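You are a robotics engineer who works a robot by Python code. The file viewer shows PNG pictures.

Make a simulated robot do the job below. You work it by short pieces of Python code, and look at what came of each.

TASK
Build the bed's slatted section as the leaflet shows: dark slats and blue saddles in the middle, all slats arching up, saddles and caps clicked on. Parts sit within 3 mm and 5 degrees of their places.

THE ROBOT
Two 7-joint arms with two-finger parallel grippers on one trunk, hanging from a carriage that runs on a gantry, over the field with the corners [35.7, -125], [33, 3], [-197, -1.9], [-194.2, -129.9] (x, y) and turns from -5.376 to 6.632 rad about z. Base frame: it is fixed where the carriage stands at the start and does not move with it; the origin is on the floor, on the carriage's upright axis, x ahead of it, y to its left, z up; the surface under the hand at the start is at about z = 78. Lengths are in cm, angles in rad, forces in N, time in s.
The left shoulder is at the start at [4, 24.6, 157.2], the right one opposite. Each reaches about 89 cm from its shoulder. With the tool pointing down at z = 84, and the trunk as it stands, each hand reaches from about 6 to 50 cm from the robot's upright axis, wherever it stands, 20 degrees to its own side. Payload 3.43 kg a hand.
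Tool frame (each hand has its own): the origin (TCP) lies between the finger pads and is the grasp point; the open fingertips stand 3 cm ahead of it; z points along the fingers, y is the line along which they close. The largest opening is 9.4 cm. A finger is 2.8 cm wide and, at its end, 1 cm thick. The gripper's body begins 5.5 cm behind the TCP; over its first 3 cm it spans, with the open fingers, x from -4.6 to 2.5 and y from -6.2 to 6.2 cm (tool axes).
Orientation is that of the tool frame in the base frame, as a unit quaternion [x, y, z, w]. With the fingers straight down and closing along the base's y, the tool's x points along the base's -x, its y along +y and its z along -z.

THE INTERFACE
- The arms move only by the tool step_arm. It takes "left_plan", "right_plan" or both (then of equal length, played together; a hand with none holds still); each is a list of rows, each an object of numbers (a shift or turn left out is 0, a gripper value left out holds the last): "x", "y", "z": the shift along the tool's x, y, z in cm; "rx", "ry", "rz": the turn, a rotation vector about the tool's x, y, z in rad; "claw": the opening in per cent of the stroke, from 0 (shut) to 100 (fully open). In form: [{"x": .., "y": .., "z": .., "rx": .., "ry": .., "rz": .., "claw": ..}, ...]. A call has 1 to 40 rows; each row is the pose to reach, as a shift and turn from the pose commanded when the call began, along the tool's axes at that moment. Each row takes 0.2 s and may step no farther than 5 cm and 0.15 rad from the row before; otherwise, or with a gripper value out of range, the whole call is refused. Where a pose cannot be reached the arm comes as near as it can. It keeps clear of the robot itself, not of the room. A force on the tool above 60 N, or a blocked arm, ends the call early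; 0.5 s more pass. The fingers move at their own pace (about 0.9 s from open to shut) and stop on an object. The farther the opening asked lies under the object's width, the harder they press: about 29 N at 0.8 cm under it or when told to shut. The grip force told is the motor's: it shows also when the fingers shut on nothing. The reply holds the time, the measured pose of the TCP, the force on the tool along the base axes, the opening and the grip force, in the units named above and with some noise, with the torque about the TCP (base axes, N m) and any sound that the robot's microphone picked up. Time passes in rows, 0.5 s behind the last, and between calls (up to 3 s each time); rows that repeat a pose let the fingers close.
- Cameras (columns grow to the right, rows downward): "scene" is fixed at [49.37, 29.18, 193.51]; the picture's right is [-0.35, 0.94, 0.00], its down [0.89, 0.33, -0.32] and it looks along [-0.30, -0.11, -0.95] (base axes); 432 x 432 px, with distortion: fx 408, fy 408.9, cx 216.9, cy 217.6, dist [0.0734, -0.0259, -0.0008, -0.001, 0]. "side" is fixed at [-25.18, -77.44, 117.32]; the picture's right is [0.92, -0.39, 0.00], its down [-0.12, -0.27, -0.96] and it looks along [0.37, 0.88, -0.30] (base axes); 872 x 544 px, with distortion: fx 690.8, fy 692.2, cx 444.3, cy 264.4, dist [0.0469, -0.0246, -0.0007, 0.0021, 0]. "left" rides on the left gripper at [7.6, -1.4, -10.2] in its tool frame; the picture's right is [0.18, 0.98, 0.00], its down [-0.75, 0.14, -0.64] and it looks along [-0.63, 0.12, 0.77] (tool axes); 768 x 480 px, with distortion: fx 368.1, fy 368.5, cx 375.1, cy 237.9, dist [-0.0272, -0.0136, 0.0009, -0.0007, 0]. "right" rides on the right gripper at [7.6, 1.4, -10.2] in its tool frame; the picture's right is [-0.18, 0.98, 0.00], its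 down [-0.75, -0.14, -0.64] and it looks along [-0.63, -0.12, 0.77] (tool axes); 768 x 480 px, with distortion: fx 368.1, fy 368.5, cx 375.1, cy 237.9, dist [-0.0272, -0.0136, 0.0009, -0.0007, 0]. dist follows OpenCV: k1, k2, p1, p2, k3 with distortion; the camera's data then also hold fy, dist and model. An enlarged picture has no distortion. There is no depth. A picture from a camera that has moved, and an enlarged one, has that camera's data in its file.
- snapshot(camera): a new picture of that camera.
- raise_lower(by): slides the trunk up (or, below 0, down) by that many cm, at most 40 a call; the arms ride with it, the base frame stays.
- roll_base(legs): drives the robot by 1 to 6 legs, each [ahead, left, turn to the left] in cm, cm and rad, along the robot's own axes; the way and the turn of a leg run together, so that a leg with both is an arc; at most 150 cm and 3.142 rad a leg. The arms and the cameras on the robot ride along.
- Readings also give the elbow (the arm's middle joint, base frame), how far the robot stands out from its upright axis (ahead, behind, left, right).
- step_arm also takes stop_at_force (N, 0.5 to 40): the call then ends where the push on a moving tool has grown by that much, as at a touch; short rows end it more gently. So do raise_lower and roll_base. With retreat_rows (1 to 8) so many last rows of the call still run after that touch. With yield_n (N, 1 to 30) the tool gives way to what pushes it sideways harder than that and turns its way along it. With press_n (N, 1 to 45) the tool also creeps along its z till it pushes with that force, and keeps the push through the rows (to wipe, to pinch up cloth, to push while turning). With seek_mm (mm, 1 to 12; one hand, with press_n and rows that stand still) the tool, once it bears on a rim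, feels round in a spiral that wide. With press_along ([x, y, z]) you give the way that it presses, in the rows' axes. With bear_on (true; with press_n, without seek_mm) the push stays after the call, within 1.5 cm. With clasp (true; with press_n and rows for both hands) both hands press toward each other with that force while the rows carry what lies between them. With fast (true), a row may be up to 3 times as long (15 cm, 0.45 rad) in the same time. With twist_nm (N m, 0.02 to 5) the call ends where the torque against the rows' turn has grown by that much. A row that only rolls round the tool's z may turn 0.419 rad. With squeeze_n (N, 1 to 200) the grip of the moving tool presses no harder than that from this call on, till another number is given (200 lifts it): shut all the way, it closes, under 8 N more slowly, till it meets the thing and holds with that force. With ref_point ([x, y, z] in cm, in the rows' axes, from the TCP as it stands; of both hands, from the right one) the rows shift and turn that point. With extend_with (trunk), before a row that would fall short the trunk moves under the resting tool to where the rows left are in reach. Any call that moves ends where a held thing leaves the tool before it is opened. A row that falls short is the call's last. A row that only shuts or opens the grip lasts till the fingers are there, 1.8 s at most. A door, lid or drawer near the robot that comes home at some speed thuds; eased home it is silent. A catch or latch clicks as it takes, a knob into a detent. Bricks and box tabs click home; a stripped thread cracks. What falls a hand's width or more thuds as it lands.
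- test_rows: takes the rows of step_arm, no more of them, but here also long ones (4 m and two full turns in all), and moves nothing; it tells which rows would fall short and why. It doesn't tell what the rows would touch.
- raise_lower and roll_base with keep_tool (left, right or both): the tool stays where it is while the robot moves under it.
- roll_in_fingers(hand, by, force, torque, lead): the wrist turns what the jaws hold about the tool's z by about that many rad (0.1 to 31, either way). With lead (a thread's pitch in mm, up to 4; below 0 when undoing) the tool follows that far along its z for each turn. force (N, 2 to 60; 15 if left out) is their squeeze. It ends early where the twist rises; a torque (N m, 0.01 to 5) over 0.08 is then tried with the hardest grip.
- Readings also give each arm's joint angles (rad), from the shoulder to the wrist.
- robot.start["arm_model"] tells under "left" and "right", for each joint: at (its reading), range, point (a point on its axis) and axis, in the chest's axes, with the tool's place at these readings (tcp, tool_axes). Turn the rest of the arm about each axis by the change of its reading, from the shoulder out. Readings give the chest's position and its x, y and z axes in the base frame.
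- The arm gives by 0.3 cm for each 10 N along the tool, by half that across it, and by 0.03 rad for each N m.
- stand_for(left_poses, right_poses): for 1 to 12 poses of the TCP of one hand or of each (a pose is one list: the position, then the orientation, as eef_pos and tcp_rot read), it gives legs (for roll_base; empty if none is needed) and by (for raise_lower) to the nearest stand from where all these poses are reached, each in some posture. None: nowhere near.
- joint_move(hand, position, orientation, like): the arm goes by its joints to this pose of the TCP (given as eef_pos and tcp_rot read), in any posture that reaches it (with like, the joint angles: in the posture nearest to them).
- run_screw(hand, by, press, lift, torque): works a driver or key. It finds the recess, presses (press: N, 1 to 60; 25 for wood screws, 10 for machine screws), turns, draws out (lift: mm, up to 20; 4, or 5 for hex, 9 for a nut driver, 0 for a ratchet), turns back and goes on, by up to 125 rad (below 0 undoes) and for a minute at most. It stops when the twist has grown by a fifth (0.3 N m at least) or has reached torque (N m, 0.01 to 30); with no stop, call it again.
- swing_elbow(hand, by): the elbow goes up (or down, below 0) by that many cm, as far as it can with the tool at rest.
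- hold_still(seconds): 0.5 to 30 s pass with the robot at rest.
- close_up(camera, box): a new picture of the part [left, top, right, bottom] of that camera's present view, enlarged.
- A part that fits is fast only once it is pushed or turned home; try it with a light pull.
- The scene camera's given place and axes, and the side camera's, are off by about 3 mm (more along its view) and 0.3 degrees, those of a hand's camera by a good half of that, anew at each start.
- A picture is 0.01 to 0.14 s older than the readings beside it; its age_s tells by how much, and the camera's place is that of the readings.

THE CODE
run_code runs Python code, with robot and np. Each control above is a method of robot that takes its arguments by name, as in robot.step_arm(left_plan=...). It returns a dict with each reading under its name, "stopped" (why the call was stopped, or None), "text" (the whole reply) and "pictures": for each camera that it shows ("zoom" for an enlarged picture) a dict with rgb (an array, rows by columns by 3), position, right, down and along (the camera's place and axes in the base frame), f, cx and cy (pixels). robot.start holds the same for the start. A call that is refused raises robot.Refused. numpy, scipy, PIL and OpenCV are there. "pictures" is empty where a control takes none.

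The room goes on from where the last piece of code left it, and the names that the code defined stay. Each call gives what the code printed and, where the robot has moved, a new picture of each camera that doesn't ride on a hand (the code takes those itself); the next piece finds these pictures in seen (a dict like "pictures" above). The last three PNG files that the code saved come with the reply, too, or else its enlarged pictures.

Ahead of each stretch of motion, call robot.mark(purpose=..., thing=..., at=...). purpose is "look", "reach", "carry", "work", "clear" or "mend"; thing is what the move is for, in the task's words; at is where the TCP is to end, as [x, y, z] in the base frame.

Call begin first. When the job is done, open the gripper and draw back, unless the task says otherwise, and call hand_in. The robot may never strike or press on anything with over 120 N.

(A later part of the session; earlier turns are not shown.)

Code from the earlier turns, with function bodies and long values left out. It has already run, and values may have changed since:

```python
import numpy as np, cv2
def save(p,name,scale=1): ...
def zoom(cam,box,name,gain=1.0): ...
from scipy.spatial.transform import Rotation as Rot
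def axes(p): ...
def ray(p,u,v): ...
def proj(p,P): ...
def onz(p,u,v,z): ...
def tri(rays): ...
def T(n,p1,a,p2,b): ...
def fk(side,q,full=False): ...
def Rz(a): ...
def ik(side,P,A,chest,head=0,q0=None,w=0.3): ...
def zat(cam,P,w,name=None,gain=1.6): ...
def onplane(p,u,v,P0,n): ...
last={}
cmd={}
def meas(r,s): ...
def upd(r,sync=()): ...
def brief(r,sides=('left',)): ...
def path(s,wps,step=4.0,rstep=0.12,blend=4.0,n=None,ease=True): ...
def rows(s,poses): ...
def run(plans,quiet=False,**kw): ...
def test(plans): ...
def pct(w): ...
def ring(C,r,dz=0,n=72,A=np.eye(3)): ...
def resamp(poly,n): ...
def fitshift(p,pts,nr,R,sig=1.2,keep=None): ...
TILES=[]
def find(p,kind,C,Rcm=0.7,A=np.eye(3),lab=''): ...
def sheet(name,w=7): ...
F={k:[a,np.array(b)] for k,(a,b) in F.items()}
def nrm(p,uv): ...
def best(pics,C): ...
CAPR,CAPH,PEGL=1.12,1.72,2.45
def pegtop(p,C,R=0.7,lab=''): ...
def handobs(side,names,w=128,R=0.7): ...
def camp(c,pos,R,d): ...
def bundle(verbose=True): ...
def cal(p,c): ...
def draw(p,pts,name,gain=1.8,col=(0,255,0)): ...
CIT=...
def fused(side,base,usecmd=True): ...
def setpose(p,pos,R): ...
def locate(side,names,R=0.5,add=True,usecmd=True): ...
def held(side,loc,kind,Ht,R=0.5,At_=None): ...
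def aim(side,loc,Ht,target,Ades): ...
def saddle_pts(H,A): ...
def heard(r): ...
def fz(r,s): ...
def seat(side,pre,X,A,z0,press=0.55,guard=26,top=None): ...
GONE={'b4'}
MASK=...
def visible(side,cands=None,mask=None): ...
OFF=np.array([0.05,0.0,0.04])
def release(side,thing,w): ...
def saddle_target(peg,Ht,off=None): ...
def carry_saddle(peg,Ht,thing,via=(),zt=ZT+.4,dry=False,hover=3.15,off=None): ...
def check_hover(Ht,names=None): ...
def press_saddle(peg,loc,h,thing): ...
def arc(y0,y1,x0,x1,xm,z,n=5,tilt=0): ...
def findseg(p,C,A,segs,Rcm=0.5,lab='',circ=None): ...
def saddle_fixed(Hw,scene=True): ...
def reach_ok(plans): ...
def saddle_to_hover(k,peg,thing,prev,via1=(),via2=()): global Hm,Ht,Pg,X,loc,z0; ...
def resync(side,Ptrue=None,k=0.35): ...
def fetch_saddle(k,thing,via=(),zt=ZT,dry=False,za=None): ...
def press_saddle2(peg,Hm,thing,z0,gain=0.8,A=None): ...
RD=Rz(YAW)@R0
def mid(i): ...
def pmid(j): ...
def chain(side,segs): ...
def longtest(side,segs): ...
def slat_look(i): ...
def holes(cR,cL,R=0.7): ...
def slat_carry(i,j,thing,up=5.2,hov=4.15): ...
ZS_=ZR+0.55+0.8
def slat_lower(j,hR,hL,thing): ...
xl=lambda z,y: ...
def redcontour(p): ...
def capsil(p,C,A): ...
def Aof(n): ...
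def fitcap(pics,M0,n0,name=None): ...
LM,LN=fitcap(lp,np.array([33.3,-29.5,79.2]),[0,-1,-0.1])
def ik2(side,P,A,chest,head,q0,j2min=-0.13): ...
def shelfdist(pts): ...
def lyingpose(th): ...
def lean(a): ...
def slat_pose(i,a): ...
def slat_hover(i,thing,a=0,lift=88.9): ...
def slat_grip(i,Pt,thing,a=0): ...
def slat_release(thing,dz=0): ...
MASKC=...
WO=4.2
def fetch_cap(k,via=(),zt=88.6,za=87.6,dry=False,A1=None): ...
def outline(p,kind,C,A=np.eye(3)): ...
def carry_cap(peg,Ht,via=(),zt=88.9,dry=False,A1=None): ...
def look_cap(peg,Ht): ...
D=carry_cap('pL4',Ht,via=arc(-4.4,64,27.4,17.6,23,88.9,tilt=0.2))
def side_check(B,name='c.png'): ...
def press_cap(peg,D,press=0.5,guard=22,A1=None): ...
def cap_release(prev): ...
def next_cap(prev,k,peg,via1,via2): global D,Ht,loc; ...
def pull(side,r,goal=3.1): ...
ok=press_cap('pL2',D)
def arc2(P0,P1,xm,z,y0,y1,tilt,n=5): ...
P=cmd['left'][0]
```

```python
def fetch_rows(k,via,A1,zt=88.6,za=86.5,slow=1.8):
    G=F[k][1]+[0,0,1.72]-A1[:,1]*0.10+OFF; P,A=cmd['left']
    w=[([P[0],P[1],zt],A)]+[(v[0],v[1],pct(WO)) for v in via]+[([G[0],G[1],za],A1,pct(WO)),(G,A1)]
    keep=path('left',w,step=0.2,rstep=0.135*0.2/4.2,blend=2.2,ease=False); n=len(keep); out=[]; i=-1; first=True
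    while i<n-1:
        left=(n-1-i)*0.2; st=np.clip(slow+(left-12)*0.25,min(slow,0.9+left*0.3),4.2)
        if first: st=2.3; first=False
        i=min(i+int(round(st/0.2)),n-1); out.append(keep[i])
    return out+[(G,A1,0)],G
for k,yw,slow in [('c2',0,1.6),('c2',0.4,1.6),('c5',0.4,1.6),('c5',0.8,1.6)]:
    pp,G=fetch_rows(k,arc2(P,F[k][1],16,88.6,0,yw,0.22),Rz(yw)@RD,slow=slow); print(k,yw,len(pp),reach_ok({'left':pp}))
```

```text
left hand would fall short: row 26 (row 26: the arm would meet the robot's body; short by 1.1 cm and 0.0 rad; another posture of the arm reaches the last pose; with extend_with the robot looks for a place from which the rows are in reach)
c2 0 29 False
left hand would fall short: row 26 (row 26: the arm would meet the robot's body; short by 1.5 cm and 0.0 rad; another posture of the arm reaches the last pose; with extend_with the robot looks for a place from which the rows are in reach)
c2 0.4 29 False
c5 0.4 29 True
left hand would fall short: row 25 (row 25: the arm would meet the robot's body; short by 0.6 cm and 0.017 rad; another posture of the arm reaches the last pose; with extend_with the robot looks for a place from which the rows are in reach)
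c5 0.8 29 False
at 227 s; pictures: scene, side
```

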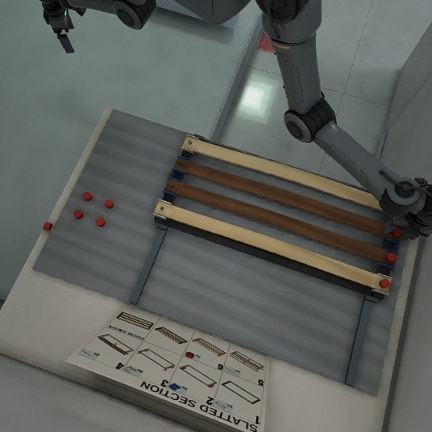

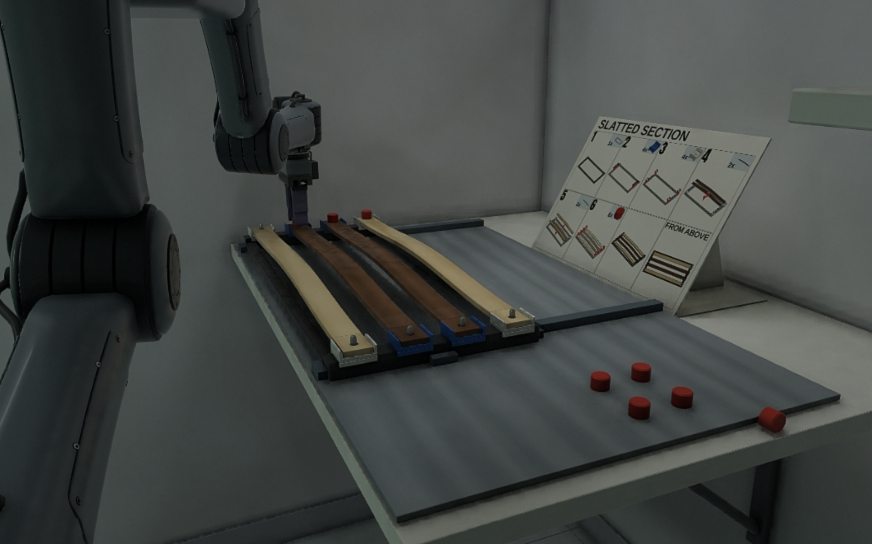

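```python
def roll_world(dx,dy,dth=0):
    h=last['robot x, y, heading'][2]; v=Rz(-h-dth/2)@[dx,dy,0]
    b0=np.array(last['robot x, y, heading']); r=robot.roll_base(legs=[[float(v[0]),float(v[1]),float(dth)]]); upd(r); b1=np.array(r['robot x, y, heading']); print('base',b0,b1,r['stopped'])
    for s in cmd:
        P,A=cmd[s]; Rr=Rz(b1[2]-b0[2]); cmd[s]=(np.r_[b1[:2],0]+Rr@(P-np.r_[b0[:2],0]),Rr@A)
    brief(r,('left','right')); return r
def grip_cap(k,A1=None):
    A1=RD if A1 is None else A1
    loc=locate('left',visible('left',mask=MASK),add=False); resync('left',loc[0],k=0.6)
    G=F[k][1]+[0,0,1.72]-A1[:,1]*0.10+OFF
    pp=path('left',[(G+[0,0,2.5],A1),(G,A1)],step=3,blend=1.2)+[(G,A1,0)]; assert reach_ok({'left':pp})
    robot.mark(purpose='reach',thing='cap',at=list(G)); r=run({'left':pp}); GONE.add(k); print(last['left_joint angles'])
    assert not r['stopped'] and 2.0<r['left_width']<2.4
    loc=locate('left',visible('left',mask=MASKC),add=False); h=loc[1].T@(F[k][1]-loc[0]); h=held('left',loc,'cap',h)
    return loc,h
P,A=cmd['left']; C=F['c2'][1]; Hv=np.array([C[0]+2,C[1]+9.5,88.4])
pp=path('left',[([P[0],P[1],88.6],A)]+arc2(P,Hv,16,88.6,0,0,0.22)+[(Hv,RD)],step=4.2,blend=2.2); assert reach_ok({'left':pp})
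robot.mark(purpose='reach',thing='cap',at=list(C+[0,0,1.72]))
r=run({'left':pp}); assert not r['stopped'] and 'out of reach' not in r['text']
r=roll_world(-2,-9.5)
loc,Ht=grip_cap('c2'); resync('left',F['c2'][1]-RD@Ht)
D=carry_cap('pL1',Ht,via=arc(-15.8,64,20.9,-4.9,13,88.9,tilt=0.22))
side_check(F['pL1'][1]-D)
```

```text
t 231.0 stopped: None
  left [23.01 -6.32 88.41] dP [ 0.02  -0.054  0.01 ] dR [ 0.002 -0.006  0.003] F [-0.4, -0.1, 0.2] M [-0.03, 0.02, -0.02] w 4.22 0.0
  > left joints allow a turn about the tool's z of: [0.0, -3.316]
base [-25.02   -3.93   -0.288] [-27.74  -13.92   -0.288] None
t 232.7 stopped: None
  left [ 21.09 -16.09  88.45] dP [0.82  0.166 0.05 ] dR [ 0.002 -0.008  0.003] F [-0.3, 0.2, -0.3] M [-0.01, 0.05, 0.02] w 4.22 0.1
  right [-36.24 -69.46  73.16] dP [0.48 0.53 0.16] dR [-0.002  0.001 -0.003] F [0.3, 0.5, -0.5] M [-0.03, -0.02, -0.03] w 9.41 0.2
reject c1 0.12861988610156416 0.14166666666666666 0.015766826658783106
locate [] res None tool [ 21.081 -16.042  88.468] -cmd [0.811 0.214 0.068] rot [ 1.531 -5.858  2.348]
t 234.7 stopped: None
  left [ 20.92 -15.86  82.43] dP [-0.122  0.006  0.049] dR [ 0.    -0.002  0.001] F [0.2, -1.1, 0.3] M [0.02, -0.04, -0.03] w 2.22 28.8
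  > left joints allow a turn about the tool's z of: [5.061, -1.047]
[0.208, -0.072, -0.417, 1.374, 0.744, -1.599, -0.007]
reject c1 0.2328899210958577 0.4666666666666667 0.01217320405518382
locate [] res None tool [ 20.936 -15.869  82.435] -cmd [-0.106 -0.003  0.054] rot [ 0.485 -0.357  1.683]
held [-0.092  0.121  1.814] 0.4 0.52 0.007
t 239.9 stopped: None
  left [-5.17 63.39 88.74] dP [-0.166 -0.136 -0.16 ] dR [ 0.    -0.004 -0.001] F [0.0, -0.7, 0.1] M [-0.02, -0.02, 0.0] w 2.22 29.1
  > left joints allow a turn about the tool's z of: [3.84, -6.283]
[-0.033, 0.545, 1.6, 1.082, 0.351, -1.63, -1.634]
locate [] res None tool [-5.129 63.426 88.767] -cmd [-0.125 -0.1   -0.133] rot [ 0.426 -3.905 -0.494]
held [-0.092  0.115  1.814] 0.5 0.56 0.007
peg 0.46 0.89 0.004
peg seen off by [0.153 0.027 0.   ] cap bottom to peg [-1.086  0.102 -1.374]
at 240 s; pictures: scene, side, b.png, a.png, c.png
```

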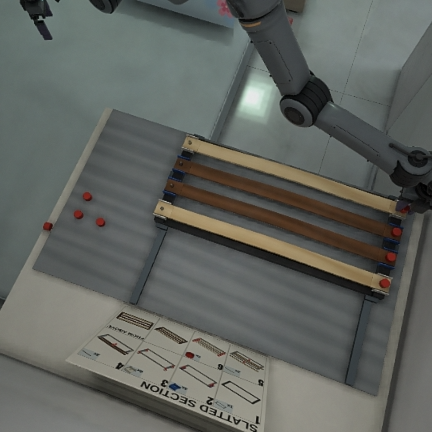

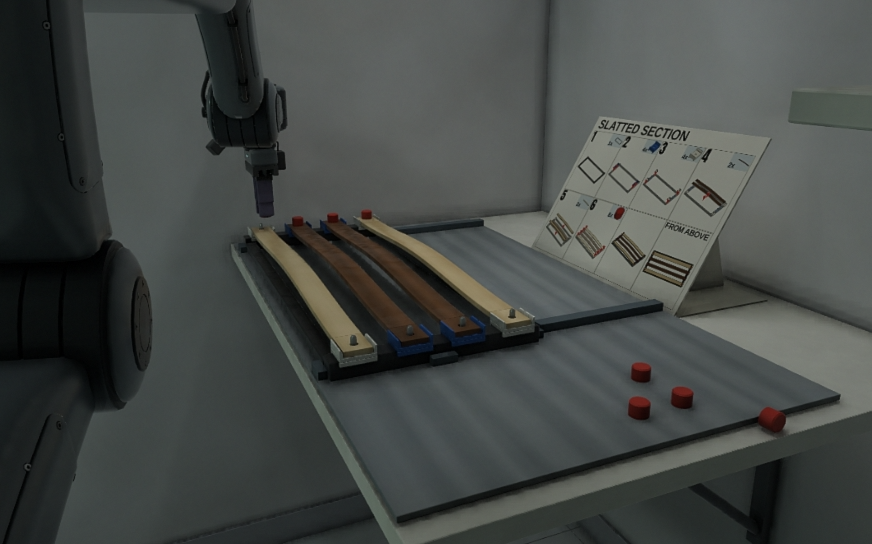

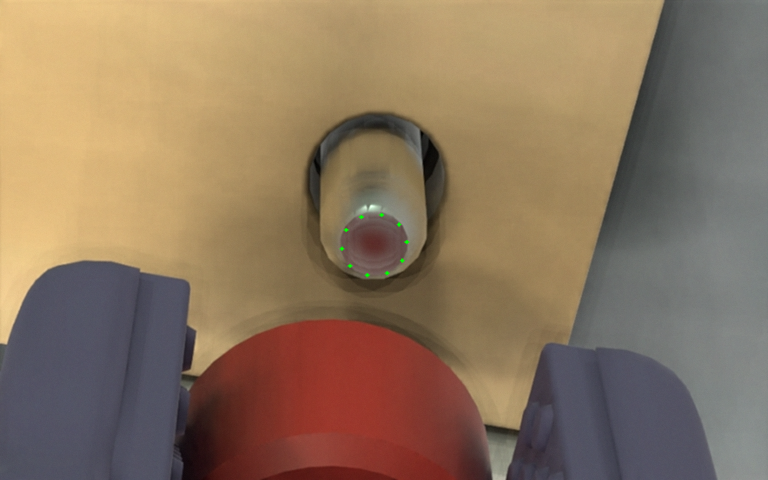

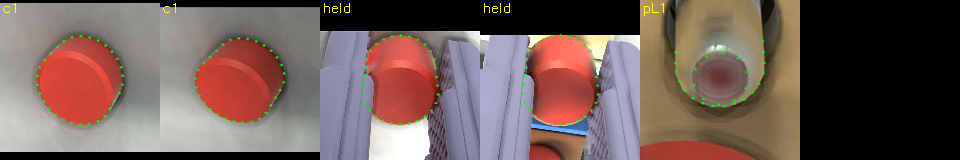

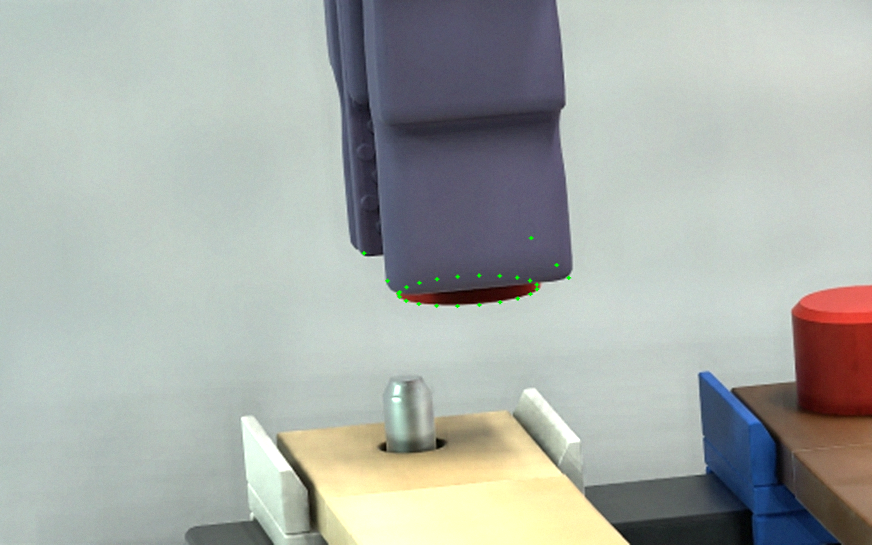

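```python
ok=press_cap('pL1',D-[0,0,-0.03]); assert ok
P=cmd['left'][0]
for k,yw in [('c5',0),('c1',0),('c4',0),('c1',0.4),('c4',0.4)]:
    print(k,yw,reach_ok({'left':fetch_cap(k,via=arc2(P,F[k][1],14,88.6,0,yw,0.22),dry=True,A1=Rz(yw)@RD,za=86.8)}))
```

```text
z0 86.45207381611249 86.3292677449279
t 243.0 stopped: None
  left [-6.21 63.67 86.19] dP [-0.128  0.041 -0.049] dR [-0.004 -0.    -0.001] F [-5.6, -3.0, 4.8] M [-0.1, 0.08, -0.04] w 2.22 29.0
  > left joints allow a turn about the tool's z of: [4.014, -6.109]
  > heard: snap
t 243.7 stopped: None
  left [-6.21 63.67 86.19] dP [-0.128  0.041 -0.312] dR [ 0.    -0.    -0.001] F [-4.1, -1.3, -0.3] M [0.04, 0.06, 0.0] w 2.22 29.5
  > left joints allow a turn about the tool's z of: [3.84, -6.109]
t 244.4 stopped: None
  left [-6.21 63.66 86.19] dP [-0.128  0.031 -0.406] dR [ 0.    -0.    -0.001] F [-3.8, 1.3, -3.0] M [0.05, 0.07, -0.03] w 2.22 29.0
  > left joints allow a turn about the tool's z of: [3.84, -6.109]
held fast: True
c5 0 True
c1 0 True
c4 0 True
c1 0.4 True
c4 0.4 True
at 244 s; pictures: scene, side, c.png
```

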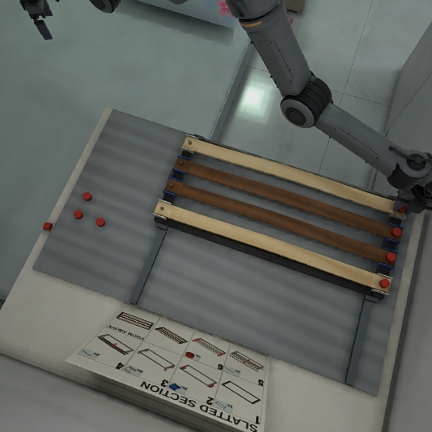

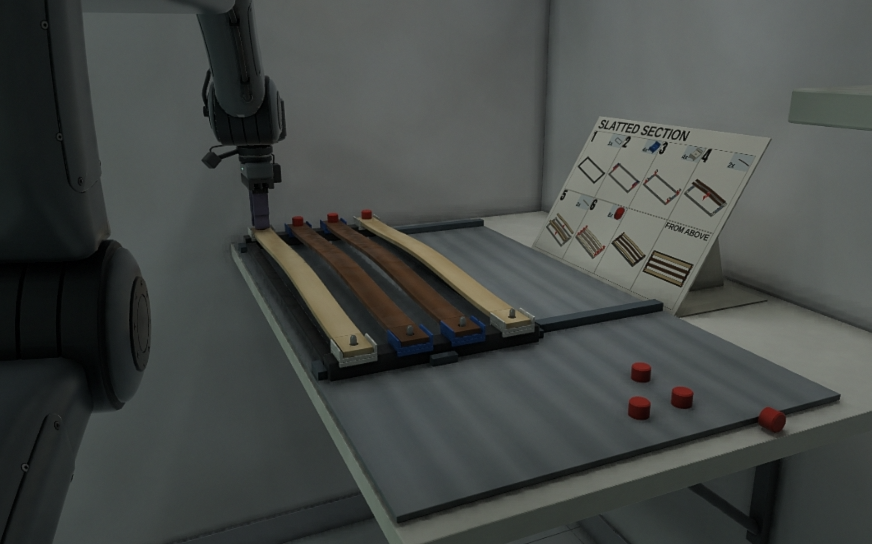

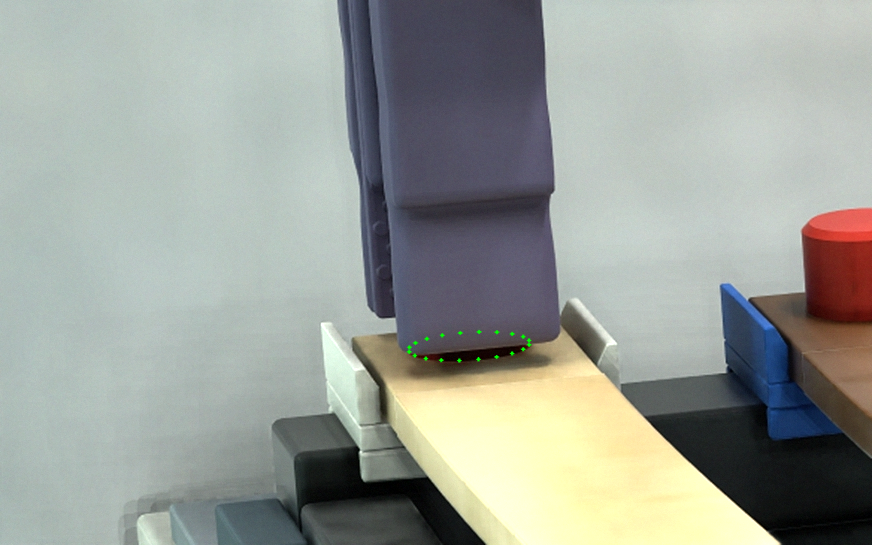

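```python
cap_release('pL1'); P=cmd['left'][0]
loc,Ht=fetch_cap('c4',via=arc2(P,F['c4'][1],14,88.6,0,0,0.22),za=86.8); resync('left',F['c4'][1]-RD@Ht)
def cap_test(peg,yw):
    A1=Rz(yw)@RD; pp=carry_cap(peg,Ht,dry=True,A1=A1); T=np.r_[F[peg][1][:2],85.6]
    return reach_ok({'left':pp+[(T+[0,0,2],A1,None),(T+[0,0,1],A1,None),(T,A1,None)]})
for peg in ('pR1','pR2','pR3'):
    for yw in (0,0.5): print(peg,yw,cap_test(peg,yw))
```

```text
released 4.2 
t 252.4 stopped: None
  left [ 27.5  -22.61  82.3 ] dP [ 0.305  0.112 -0.082] dR [ 0.004  0.    -0.001] F [0.5, -0.2, 0.6] M [0.02, -0.01, 0.0] w 2.23 29.5
  > left joints allow a turn about the tool's z of: [6.109, 0.0]
[0.492, -0.25, -0.274, 0.915, 0.634, -1.429, 0.04]
reject c5 0.18707748715345585 0.25 0.01069399123872449
locate [] res None tool [ 27.432 -22.675  82.376] -cmd [ 0.236  0.046 -0.005] rot [ 3.424 -0.206 -1.51 ]
held [0.372 0.122 1.755] 0.38 0.42 0.009
pR1 0 True
pR1 0.5 True
pR2 0 True
pR2 0.5 True
pR3 0 True
pR3 0.5 True
at 252 s; pictures: scene, side, 586_zoom.png, 588_zoom.png
```

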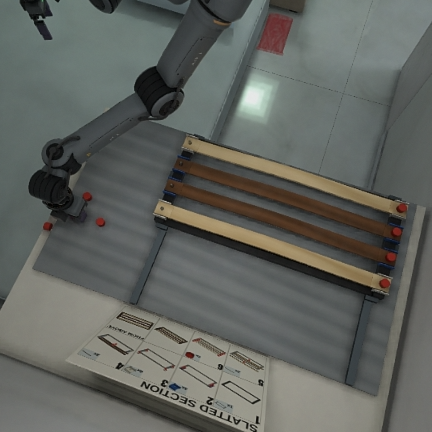

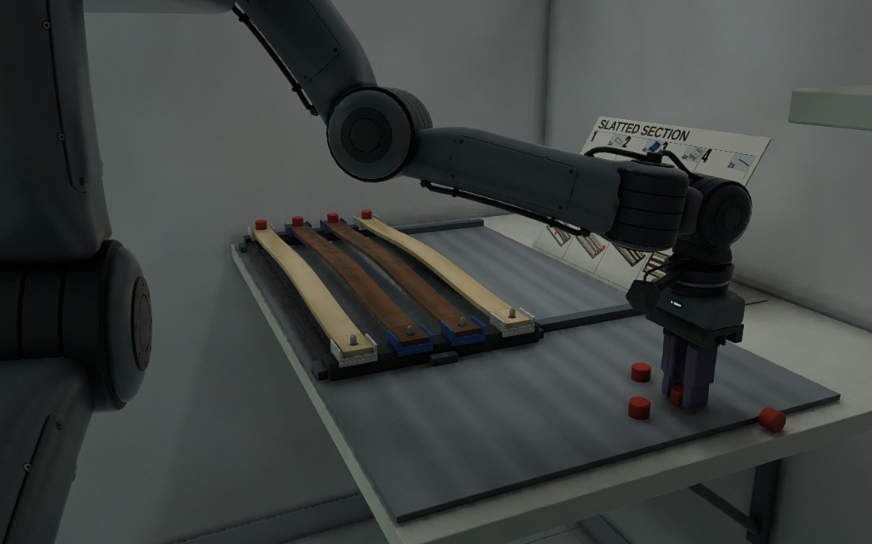

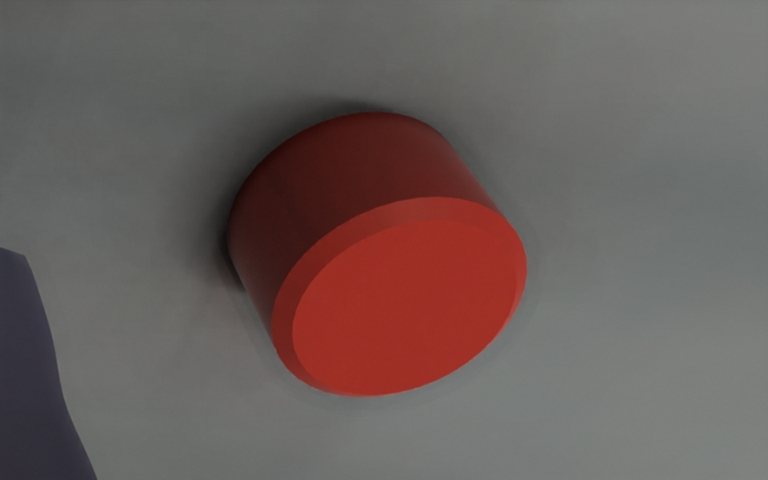

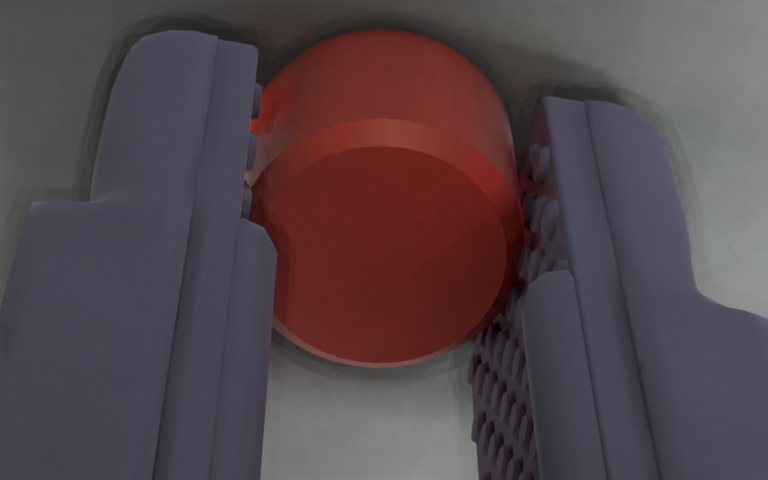

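```python
TILES.clear()
D=carry_cap('pR1',Ht)
side_check(F['pR1'][1]-D)
```

```text
t 255.4 stopped: None
  left [-3.29 -0.46 89.23] dP [-0.211 -0.012  0.33 ] dR [ 0.002  0.    -0.001] F [0.2, -0.8, 0.2] M [0.0, 0.0, 0.02] w 2.23 28.8
  > left joints allow a turn about the tool's z of: [3.491, -2.793]
[-0.384, 0.621, -0.794, 2.344, 1.028, -1.7, 0.244]
locate [] res None tool [-3.298 -0.427 89.266] -cmd [-0.219  0.021  0.366] rot [ 2.015  0.283 -0.791]
held [0.365 0.128 1.755] 0.37 0.46 0.006
peg 0.31 0.91 0.005
peg seen off by [0.031 0.026 0.   ] cap bottom to peg [-1.106 -0.039 -1.93 ]
at 255 s; pictures: scene, side, b.png, a.png, c.png
```

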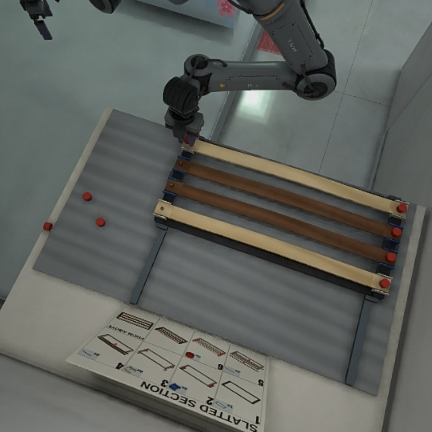

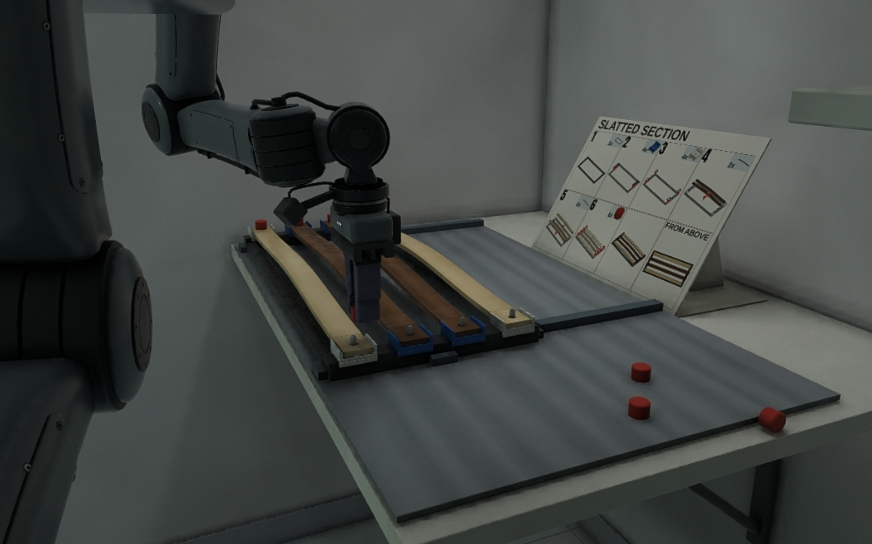

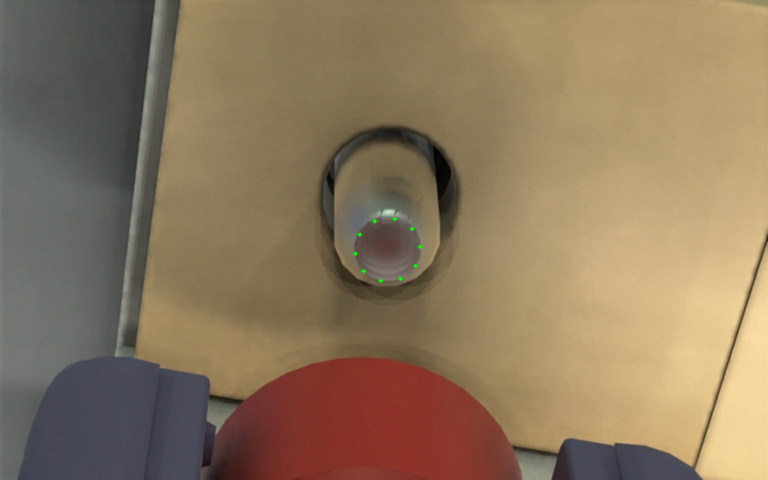

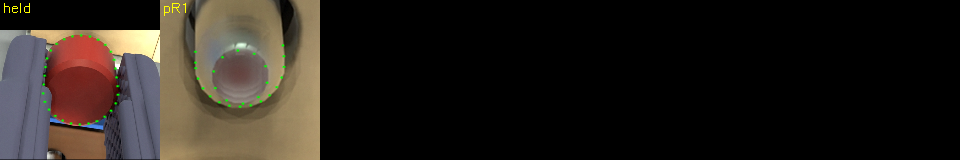

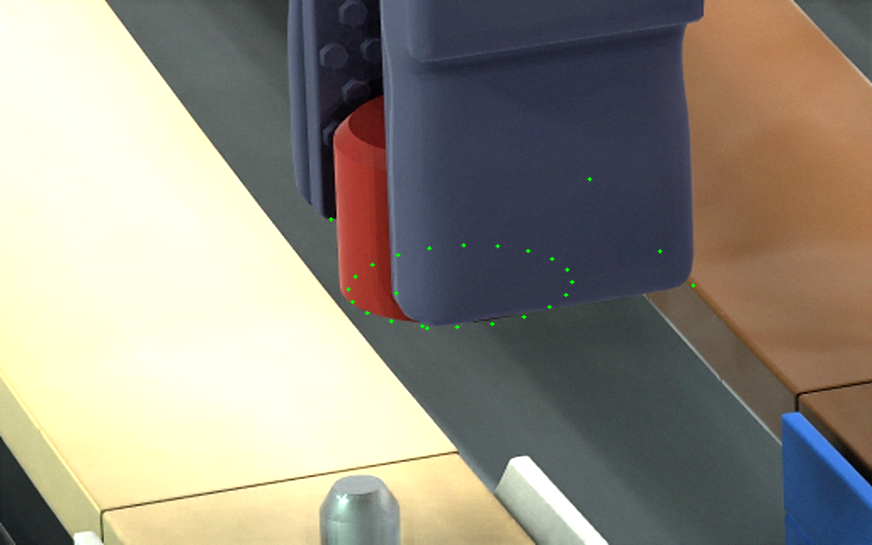

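```python
ok=press_cap('pR1',D+[0.02,0,-0.06],press=0.55); assert ok
cap_release('pR1')
loc,Ht=fetch_cap('c1',za=86.3); resync('left',F['c1'][1]-RD@Ht)
assert cap_test('pR2',0)
D=carry_cap('pR2',Ht)
side_check(F['pR2'][1]-D)
```

```text
z0 85.80440371570498 86.27029830594753
t 258.7 stopped: None
  left [-4.38 -0.42 85.87] dP [-0.215  0.063  0.073] dR [-0.005  0.002 -0.003] F [-4.0, -1.8, 0.9] M [0.01, 0.15, 0.03] w 2.23 29.0
  > left joints allow a turn about the tool's z of: [4.189, -2.967]
  > heard: snap
t 259.4 stopped: None
  left [-4.39 -0.43 85.87] dP [-0.225  0.053 -0.061] dR [-0.001 -0.002 -0.003] F [-2.7, 1.0, -2.0] M [0.03, 0.02, 0.0] w 2.23 29.0
  > left joints allow a turn about the tool's z of: [4.189, -2.967]
held fast: True
released 4.2 
t 265.1 stopped: None
  left [ 21.32 -22.92  82.09] dP [ 0.114 -0.06  -0.292] dR [-0.002 -0.002 -0.003] F [-0.4, -0.6, 0.7] M [-0.03, -0.03, -0.03] w 2.22 29.5
  > left joints allow a turn about the tool's z of: [6.283, -0.698]
[0.284, -0.133, -0.401, 1.241, 0.166, -1.552, 0.565]
locate [] res None tool [ 21.303 -22.874  82.226] -cmd [ 0.098 -0.015 -0.155] rot [-2.572 -1.43  -2.547]
held [0.132 0.154 1.604] 0.51 0.49 0.003
t 267.6 stopped: None
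  left [ 4.3  -0.13 88.65] dP [ 0.125  0.185 -0.25 ] dR [0.002 0.    0.007] F [0.7, -0.2, 0.1] M [0.03, 0.01, -0.02] w 2.22 29.2
  > left joints allow a turn about the tool's z of: [2.618, -2.967]
[-0.483, 0.124, -0.166, 2.232, 0.182, -1.737, 0.342]
locate [] res None tool [ 4.211 -0.175 88.761] -cmd [ 0.036  0.14  -0.139] rot [ 1.252 -0.218  5.889]
held [0.144 0.145 1.604] 0.53 0.39 0.007
peg 0.4 0.69 0.006
peg seen off by [-0.054 -0.047  0.   ] cap bottom to peg [-1.428 -0.21  -1.575]
at 268 s; pictures: scene, side, b.png, a.png, c.png
```

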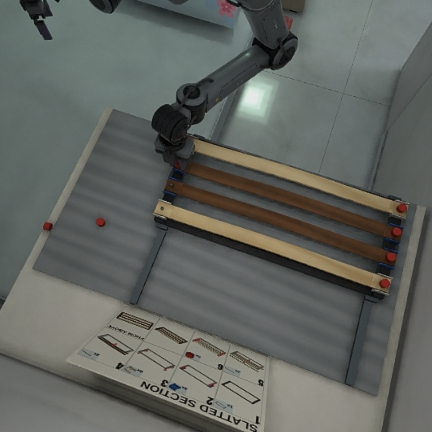

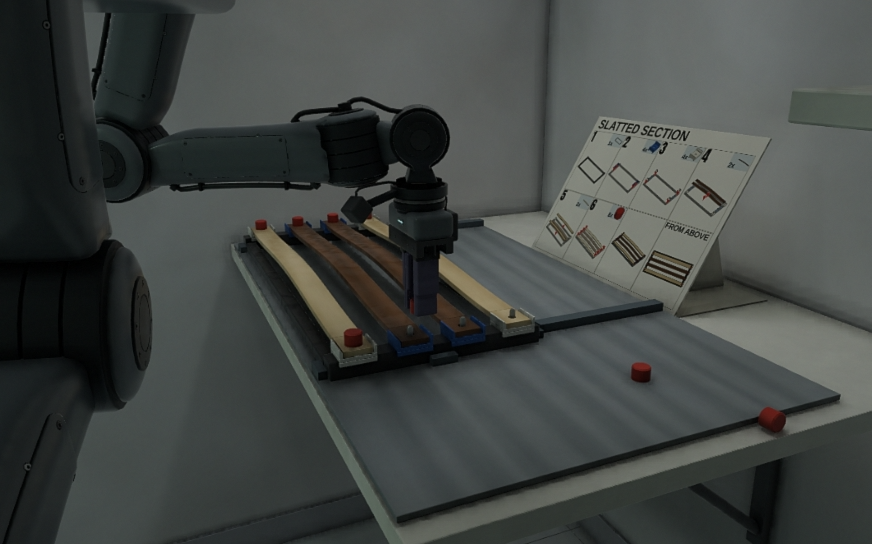

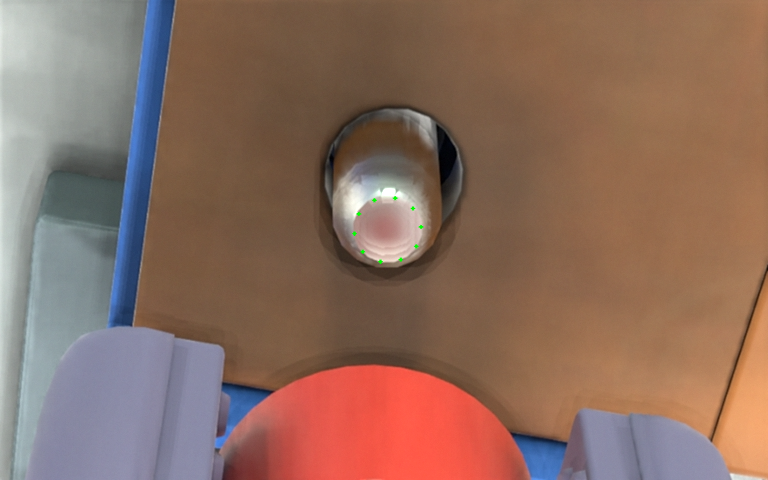

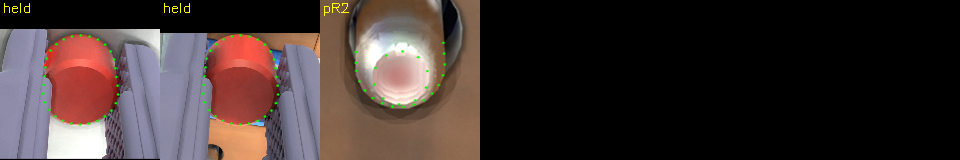

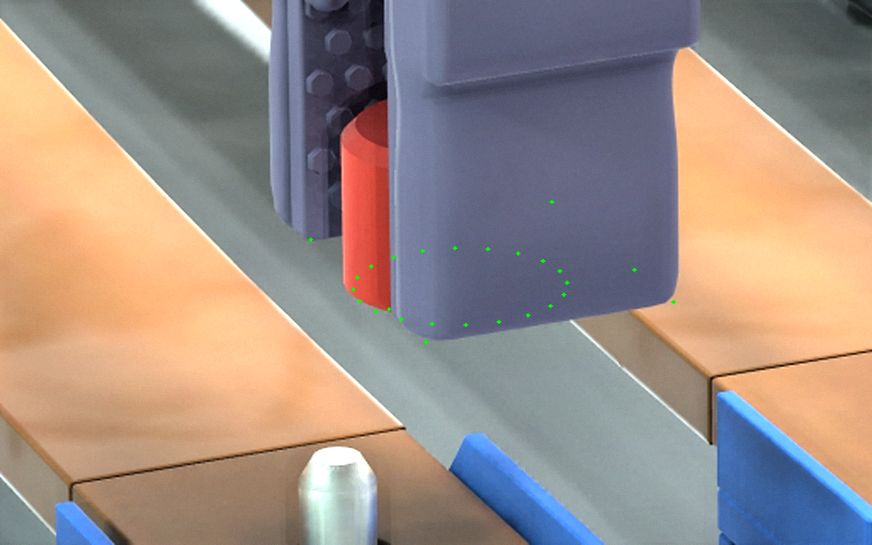

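```python
ok=press_cap('pR2',D+[0.02,0.04,-0.03]); assert ok
cap_release('pR2')
loc,Ht=fetch_cap('c5',za=87.2); resync('left',F['c5'][1]-RD@Ht)
assert cap_test('pR3',0)
D=carry_cap('pR3',Ht)
side_check(F['pR3'][1]-D)
```

```text
z0 86.18832876569905 86.11970176416416
t 270.8 stopped: None
  left [ 2.81 -0.24 85.98] dP [ 0.043  0.243 -0.014] dR [ 0.003 -0.     0.007] F [0.2, 2.4, 2.7] M [0.02, 0.0, 0.02] w 2.22 28.4
  > left joints allow a turn about the tool's z of: [2.967, -3.142]
  > heard: snap
t 271.5 stopped: None
  left [ 2.81 -0.24 85.98] dP [ 0.043  0.243 -0.208] dR [ 0.003 -0.002  0.007] F [1.2, 1.6, -2.8] M [-0.01, -0.04, 0.0] w 2.22 28.9
  > left joints allow a turn about the tool's z of: [2.793, -3.142]
held fast: True
released 4.17 
t 276.3 stopped: None
  left [ 26.88 -15.82  82.24] dP [-0.154 -0.089 -0.142] dR [-0.004 -0.    -0.003] F [0.1, -0.2, 0.4] M [0.04, -0.02, 0.0] w 2.19 28.8
  > left joints allow a turn about the tool's z of: [6.109, -1.92]
[0.321, -0.082, -0.222, 1.22, 0.134, -1.548, 0.41]
locate [] res None tool [ 26.894 -15.744  82.241] -cmd [-0.14  -0.014 -0.14 ] rot [-3.937  0.304 -3.226]
held [-0.104  0.12   1.619] 0.51 0.55 0.006
t 278.5 stopped: None
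  left [11.41 -0.1  88.96] dP [-0.025  0.014  0.06 ] dR [-0.004 -0.    -0.003] F [-0.5, 0.2, -1.0] M [0.0, 0.01, 0.0] w 2.19 28.3
  > left joints allow a turn about the tool's z of: [0.0, -3.316]
[-0.279, 0.051, -0.065, 2.082, 0.148, -1.801, 0.241]
locate [] res None tool [11.421 -0.108 88.957] -cmd [-0.014  0.006  0.057] rot [-3.866  0.369 -3.056]
held [-0.097  0.112  1.619] 0.25 0.2 0.008
peg 0.47 0.8 0.004
peg seen off by [-0.02  0.05  0.  ] cap bottom to peg [-1.347  0.035 -1.758]
at 278 s; pictures: scene, side, b.png, a.png, c.png
```

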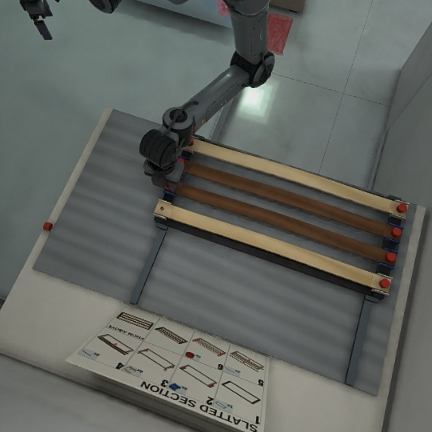

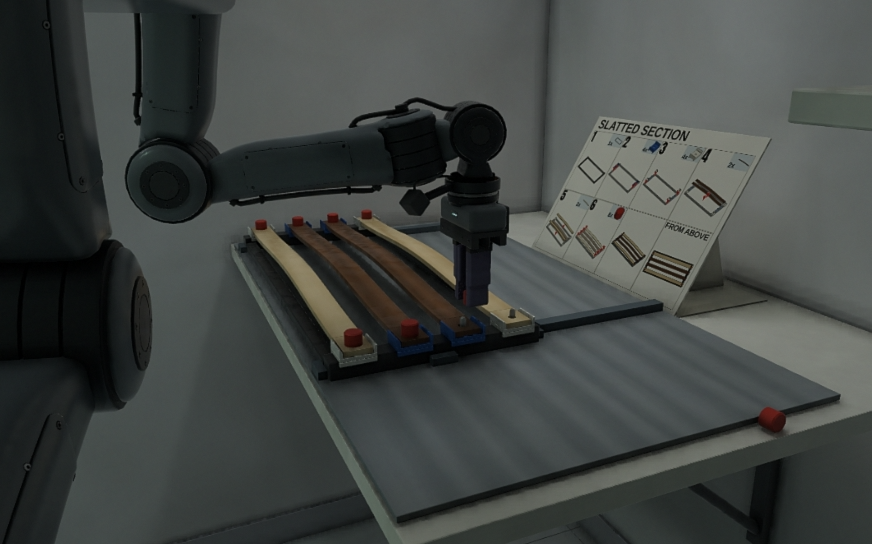

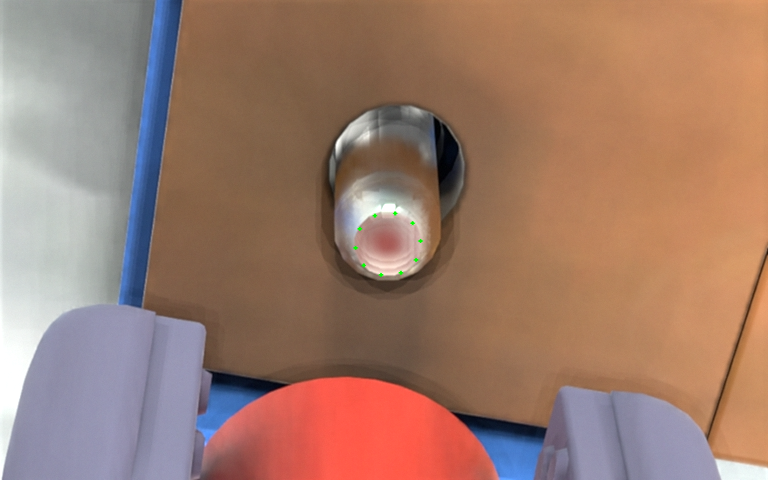

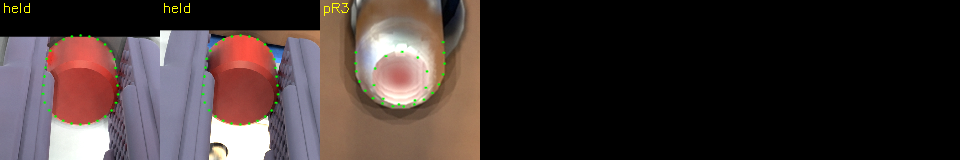

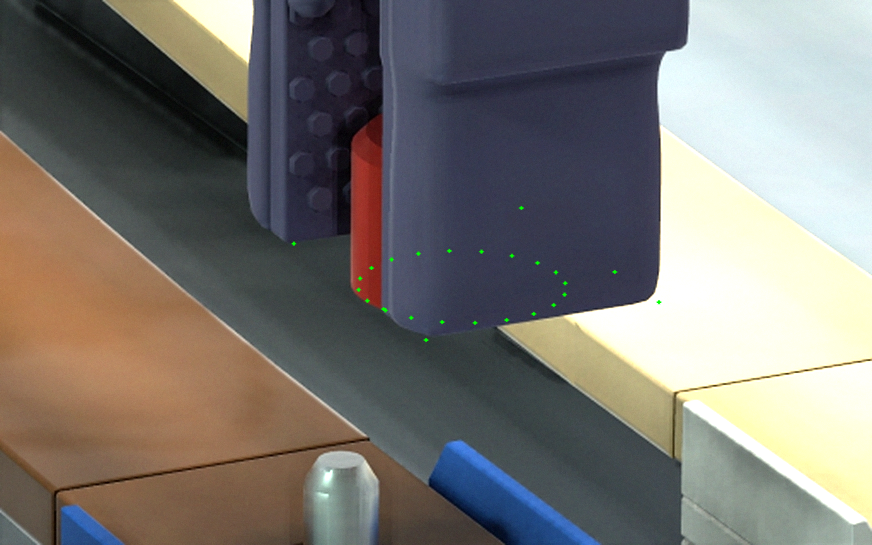

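```python
P,A=cmd['left']; X=P[:2]+D[:2]
assert reach_ok({'left':[(np.r_[P[:2]+0.6*D[:2],P[2]-.25],A,None)]+[(np.r_[X,z],A,None) for z in (88.2,87.5,86.5,85.5)]})
ok=press_cap('pR3',D+[0.02,0,-0.02]); assert ok
print(last['robot x, y, heading'],last['chest position'],last['left_joint angles'])
sdir=-LN*[1,1,0]; sdir/=np.linalg.norm(sdir); up=np.array([0,0,1.])
def lying_grip(th,cam=+1,sK=0.42,clear=0.17):
    d=sdir*np.sin(th)-up*np.cos(th); w=sdir*np.cos(th)+up*np.sin(th)
    tK=(sK+1.27)*np.tan(th)-1.11+clear; K=LM+sdir*sK+up*tK; tip=K-1.35*w
    x=w*cam; A=np.stack([x,np.cross(d,x),d],1); return tip-3*d-A[:,1]*0.11,A
def place_pose(G,A,az,peg='pR4'):
    # turn so that the cap's hole faces down, then yaw the tool's direction to azimuth az
    Rr=Rot.from_rotvec(np.cross(sdir,-up)*np.pi/2).as_matrix(); d=Rr@A[:,2]; Rr=Rz(az-np.arctan2(d[1],d[0]))@Rr
    M=np.r_[F[peg][1][:2],ZS_+CAPH/2]; return M+Rr@(G-LM),Rr@A
th=np.radians(27)
for cam in (1,-1):
    G,A=lying_grip(th,cam)
    for S,head in [((-14,-12),-0.288),((-14,-18),-0.288),((-17,-24),-0.288),((-12,-22),-0.1)]:
        chest=np.r_[np.array(S)-(Rz(head)@[4,24.6,0])[:2],136.2]
        q,e,pts=ik2('left',G,A,chest,head,[0.5,0,-0.2,0.8,0,-1.5,-1.2*cam],-0.18); print(cam,S,head,chest.round(1),'pick',q.round(2),round(e,2),round(shelfdist(pts)))
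        for az in (30,50,70):
            T,B=place_pose(G,A,np.radians(az)); q,e,pts=ik2('left',T,B,chest,head,[-0.2,0.1,0,1.7,0.5,-0.5,0 if cam>0 else 2.5],-0.18); print('      az',az,q.round(2),round(e,2),pts[3].round(0),(T+B@CIT['left'][0]).round(1))
```

```text
z0 86.01803280680343 86.13464074012833
t 281.7 stopped: None
  left [10.05 -0.12 86.04] dP [-0.057 -0.033  0.151] dR [-0.002  0.     0.003] F [0.4, -2.2, 2.3] M [-0.07, 0.01, -0.01] w 2.19 28.9
  > left joints allow a turn about the tool's z of: [2.443, -3.316]
  > heard: snap
t 282.4 stopped: None
  left [10.05 -0.13 86.04] dP [-0.057 -0.043 -0.029] dR [-0.002  0.     0.003] F [1.2, -0.7, -3.6] M [-0.06, -0.06, 0.0] w 2.19 29.3
  > left joints allow a turn about the tool's z of: [2.443, -3.316]
held fast: True
[-27.75, -13.95, -0.288] [-27.64, -13.85, 136.12] [-0.326, 0.049, -0.079, 2.04, 0.152, -1.712, 0.253]
1 (-14, -12) -0.288 [-24.8 -34.5 136.2] pick [ 0.64  0.02 -0.55  0.74 -0.3  -1.62 -0.55] 0.0 15
      az 30 [-0.64  0.09 -0.02  1.91  0.76 -0.3   0.28] 0.0 [-30.  -4. 107.] [ 5.8 -8.5 83.6]
      az 50 [-0.41  0.04 -0.16  1.78  1.24 -0.39  0.21] 0.0 [-24.  -8. 104.] [  9.5 -12.   83.6]
      az 70 [-0.17 -0.16 -0.    1.6   1.45 -0.3   0.13] 0.0 [-18. -17. 103.] [ 14.1 -14.1  83.6]
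1 (-14, -18) -0.288 [-24.8 -40.5 136.2] pick [ 0.52  0.14 -0.5   0.96 -0.18 -1.67 -0.73] 0.0 15
      az 30 [-0.69  0.13  0.13  1.89  0.6  -0.31  0.4 ] 0.0 [-31.  -8. 108.] [ 5.8 -8.5 83.6]
      az 50 [-0.48  0.06  0.02  1.81  1.05 -0.41  0.27] 0.0 [-26. -12. 105.] [  9.5 -12.   83.6]
      az 70 [-0.21 -0.07  0.07  1.64  1.36 -0.39  0.16] 0.0 [-19. -19. 103.] [ 14.1 -14.1  83.6]
1 (-17, -24) -0.288 [-27.8 -46.5 136.2] pick [ 0.53  0.21 -0.44  0.92 -0.1  -1.61 -0.9 ] 0.0 15
      az 30 [-0.67  0.29  0.2   1.8   0.52 -0.37  0.58] 0.0 [-31.  -9. 109.] [ 5.8 -8.5 83.6]
      az 50 [-0.45  0.15  0.13  1.74  0.9  -0.49  0.37] 0.0 [-27. -15. 105.] [  9.5 -12.   83.6]
      az 70 [-0.16 -0.02  0.22  1.57  1.21 -0.44  0.18] 0.0 [-19. -23. 102.] [ 14.1 -14.1  83.6]
1 (-12, -22) -0.1 [-18.4 -46.1 136.2] pick [ 0.42  0.15 -0.68  1.15  0.08 -1.71 -0.97] 0.0 15
      az 30 [-0.73  0.24  0.12  1.89  0.47 -0.27  0.46] 0.0 [-31. -12. 110.] [ 5.8 -8.5 83.6]
      az 50 [-0.54  0.15 -0.03  1.84  0.92 -0.41  0.33] 0.0 [-26. -16. 106.] [  9.5 -12.   83.6]
      az 70 [-0.3  -0.01 -0.02  1.69  1.26 -0.41  0.18] 0.0 [-19. -22. 103.] [ 14.1 -14.1  83.6]
-1 (-14, -12) -0.288 [-24.8 -34.5 136.2] pick [ 0.62 -0.   -0.61  0.75  0.16 -1.63  2.19] 0.0 15
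      az 30 [-0.55 -0.17  0.13  1.96  0.72 -0.35  2.99] 5.59 [-30. -13. 106.] [10.3 -2.4 97.2]
      az 50 [-0.37 -0.17  0.03  1.86  1.15 -0.38  2.99] 4.93 [-24. -15. 104.] [11.6 -4.7 97.2]
      az 70 [-0.17 -0.17  0.04  1.72  1.46 -0.4   2.99] 5.47 [-18. -17. 103.] [13.6 -6.5 97.2]
-1 (-14, -18) -0.288 [-24.8 -40.5 136.2] pick [ 0.53  0.11 -0.6   0.91  0.42 -1.66  1.91] 0.0 15
      az 30 [-0.52 -0.17  0.3   1.94  0.59 -0.39  2.99] 6.75 [-29. -19. 106.] [10.3 -2.4 97.2]
      az 50 [-0.37 -0.17  0.21  1.87  1.01 -0.42  2.99] 5.38 [-24. -20. 104.] [11.6 -4.7 97.2]
      az 70 [-0.15 -0.17  0.2   1.72  1.36 -0.41  2.99] 4.93 [-17. -22. 103.] [13.6 -6.5 97.2]
-1 (-17, -24) -0.288 [-27.8 -46.5 136.2] pick [ 0.54  0.16 -0.51  0.86  0.45 -1.59  1.76] 0.0 14
      az 30 [-0.37 -0.17  0.58  1.82  0.33 -0.41  2.99] 6.63 [-27. -25. 104.] [10.3 -2.4 97.2]
      az 50 [-0.25 -0.17  0.45  1.78  0.79 -0.44  2.99] 5.02 [-24. -27. 103.] [11.6 -4.7 97.2]
      az 70 [-0.05 -0.17  0.44  1.63  1.14 -0.39  2.99] 4.17 [-17. -29. 102.] [13.6 -6.5 97.2]
-1 (-12, -22) -0.1 [-18.4 -46.1 136.2] pick [ 0.45  0.13 -0.77  1.1   0.46 -1.71  1.86] 0.0 15
      az 30 [-0.55 -0.17  0.37  1.93  0.34 -0.33  2.99] 6.63 [-27. -25. 106.] [10.3 -2.4 97.2]
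      az 50 [-0.42 -0.17  0.21  1.9   0.81 -0.4   2.99] 5.39 [-23. -26. 104.] [11.6 -4.7 97.2]
      az 70 [-0.23 -0.17  0.16  1.77  1.21 -0.4   2.99] 4.72 [-17. -27. 103.] [13.6 -6.5 97.2]
at 282 s; pictures: scene, side, c.png
```

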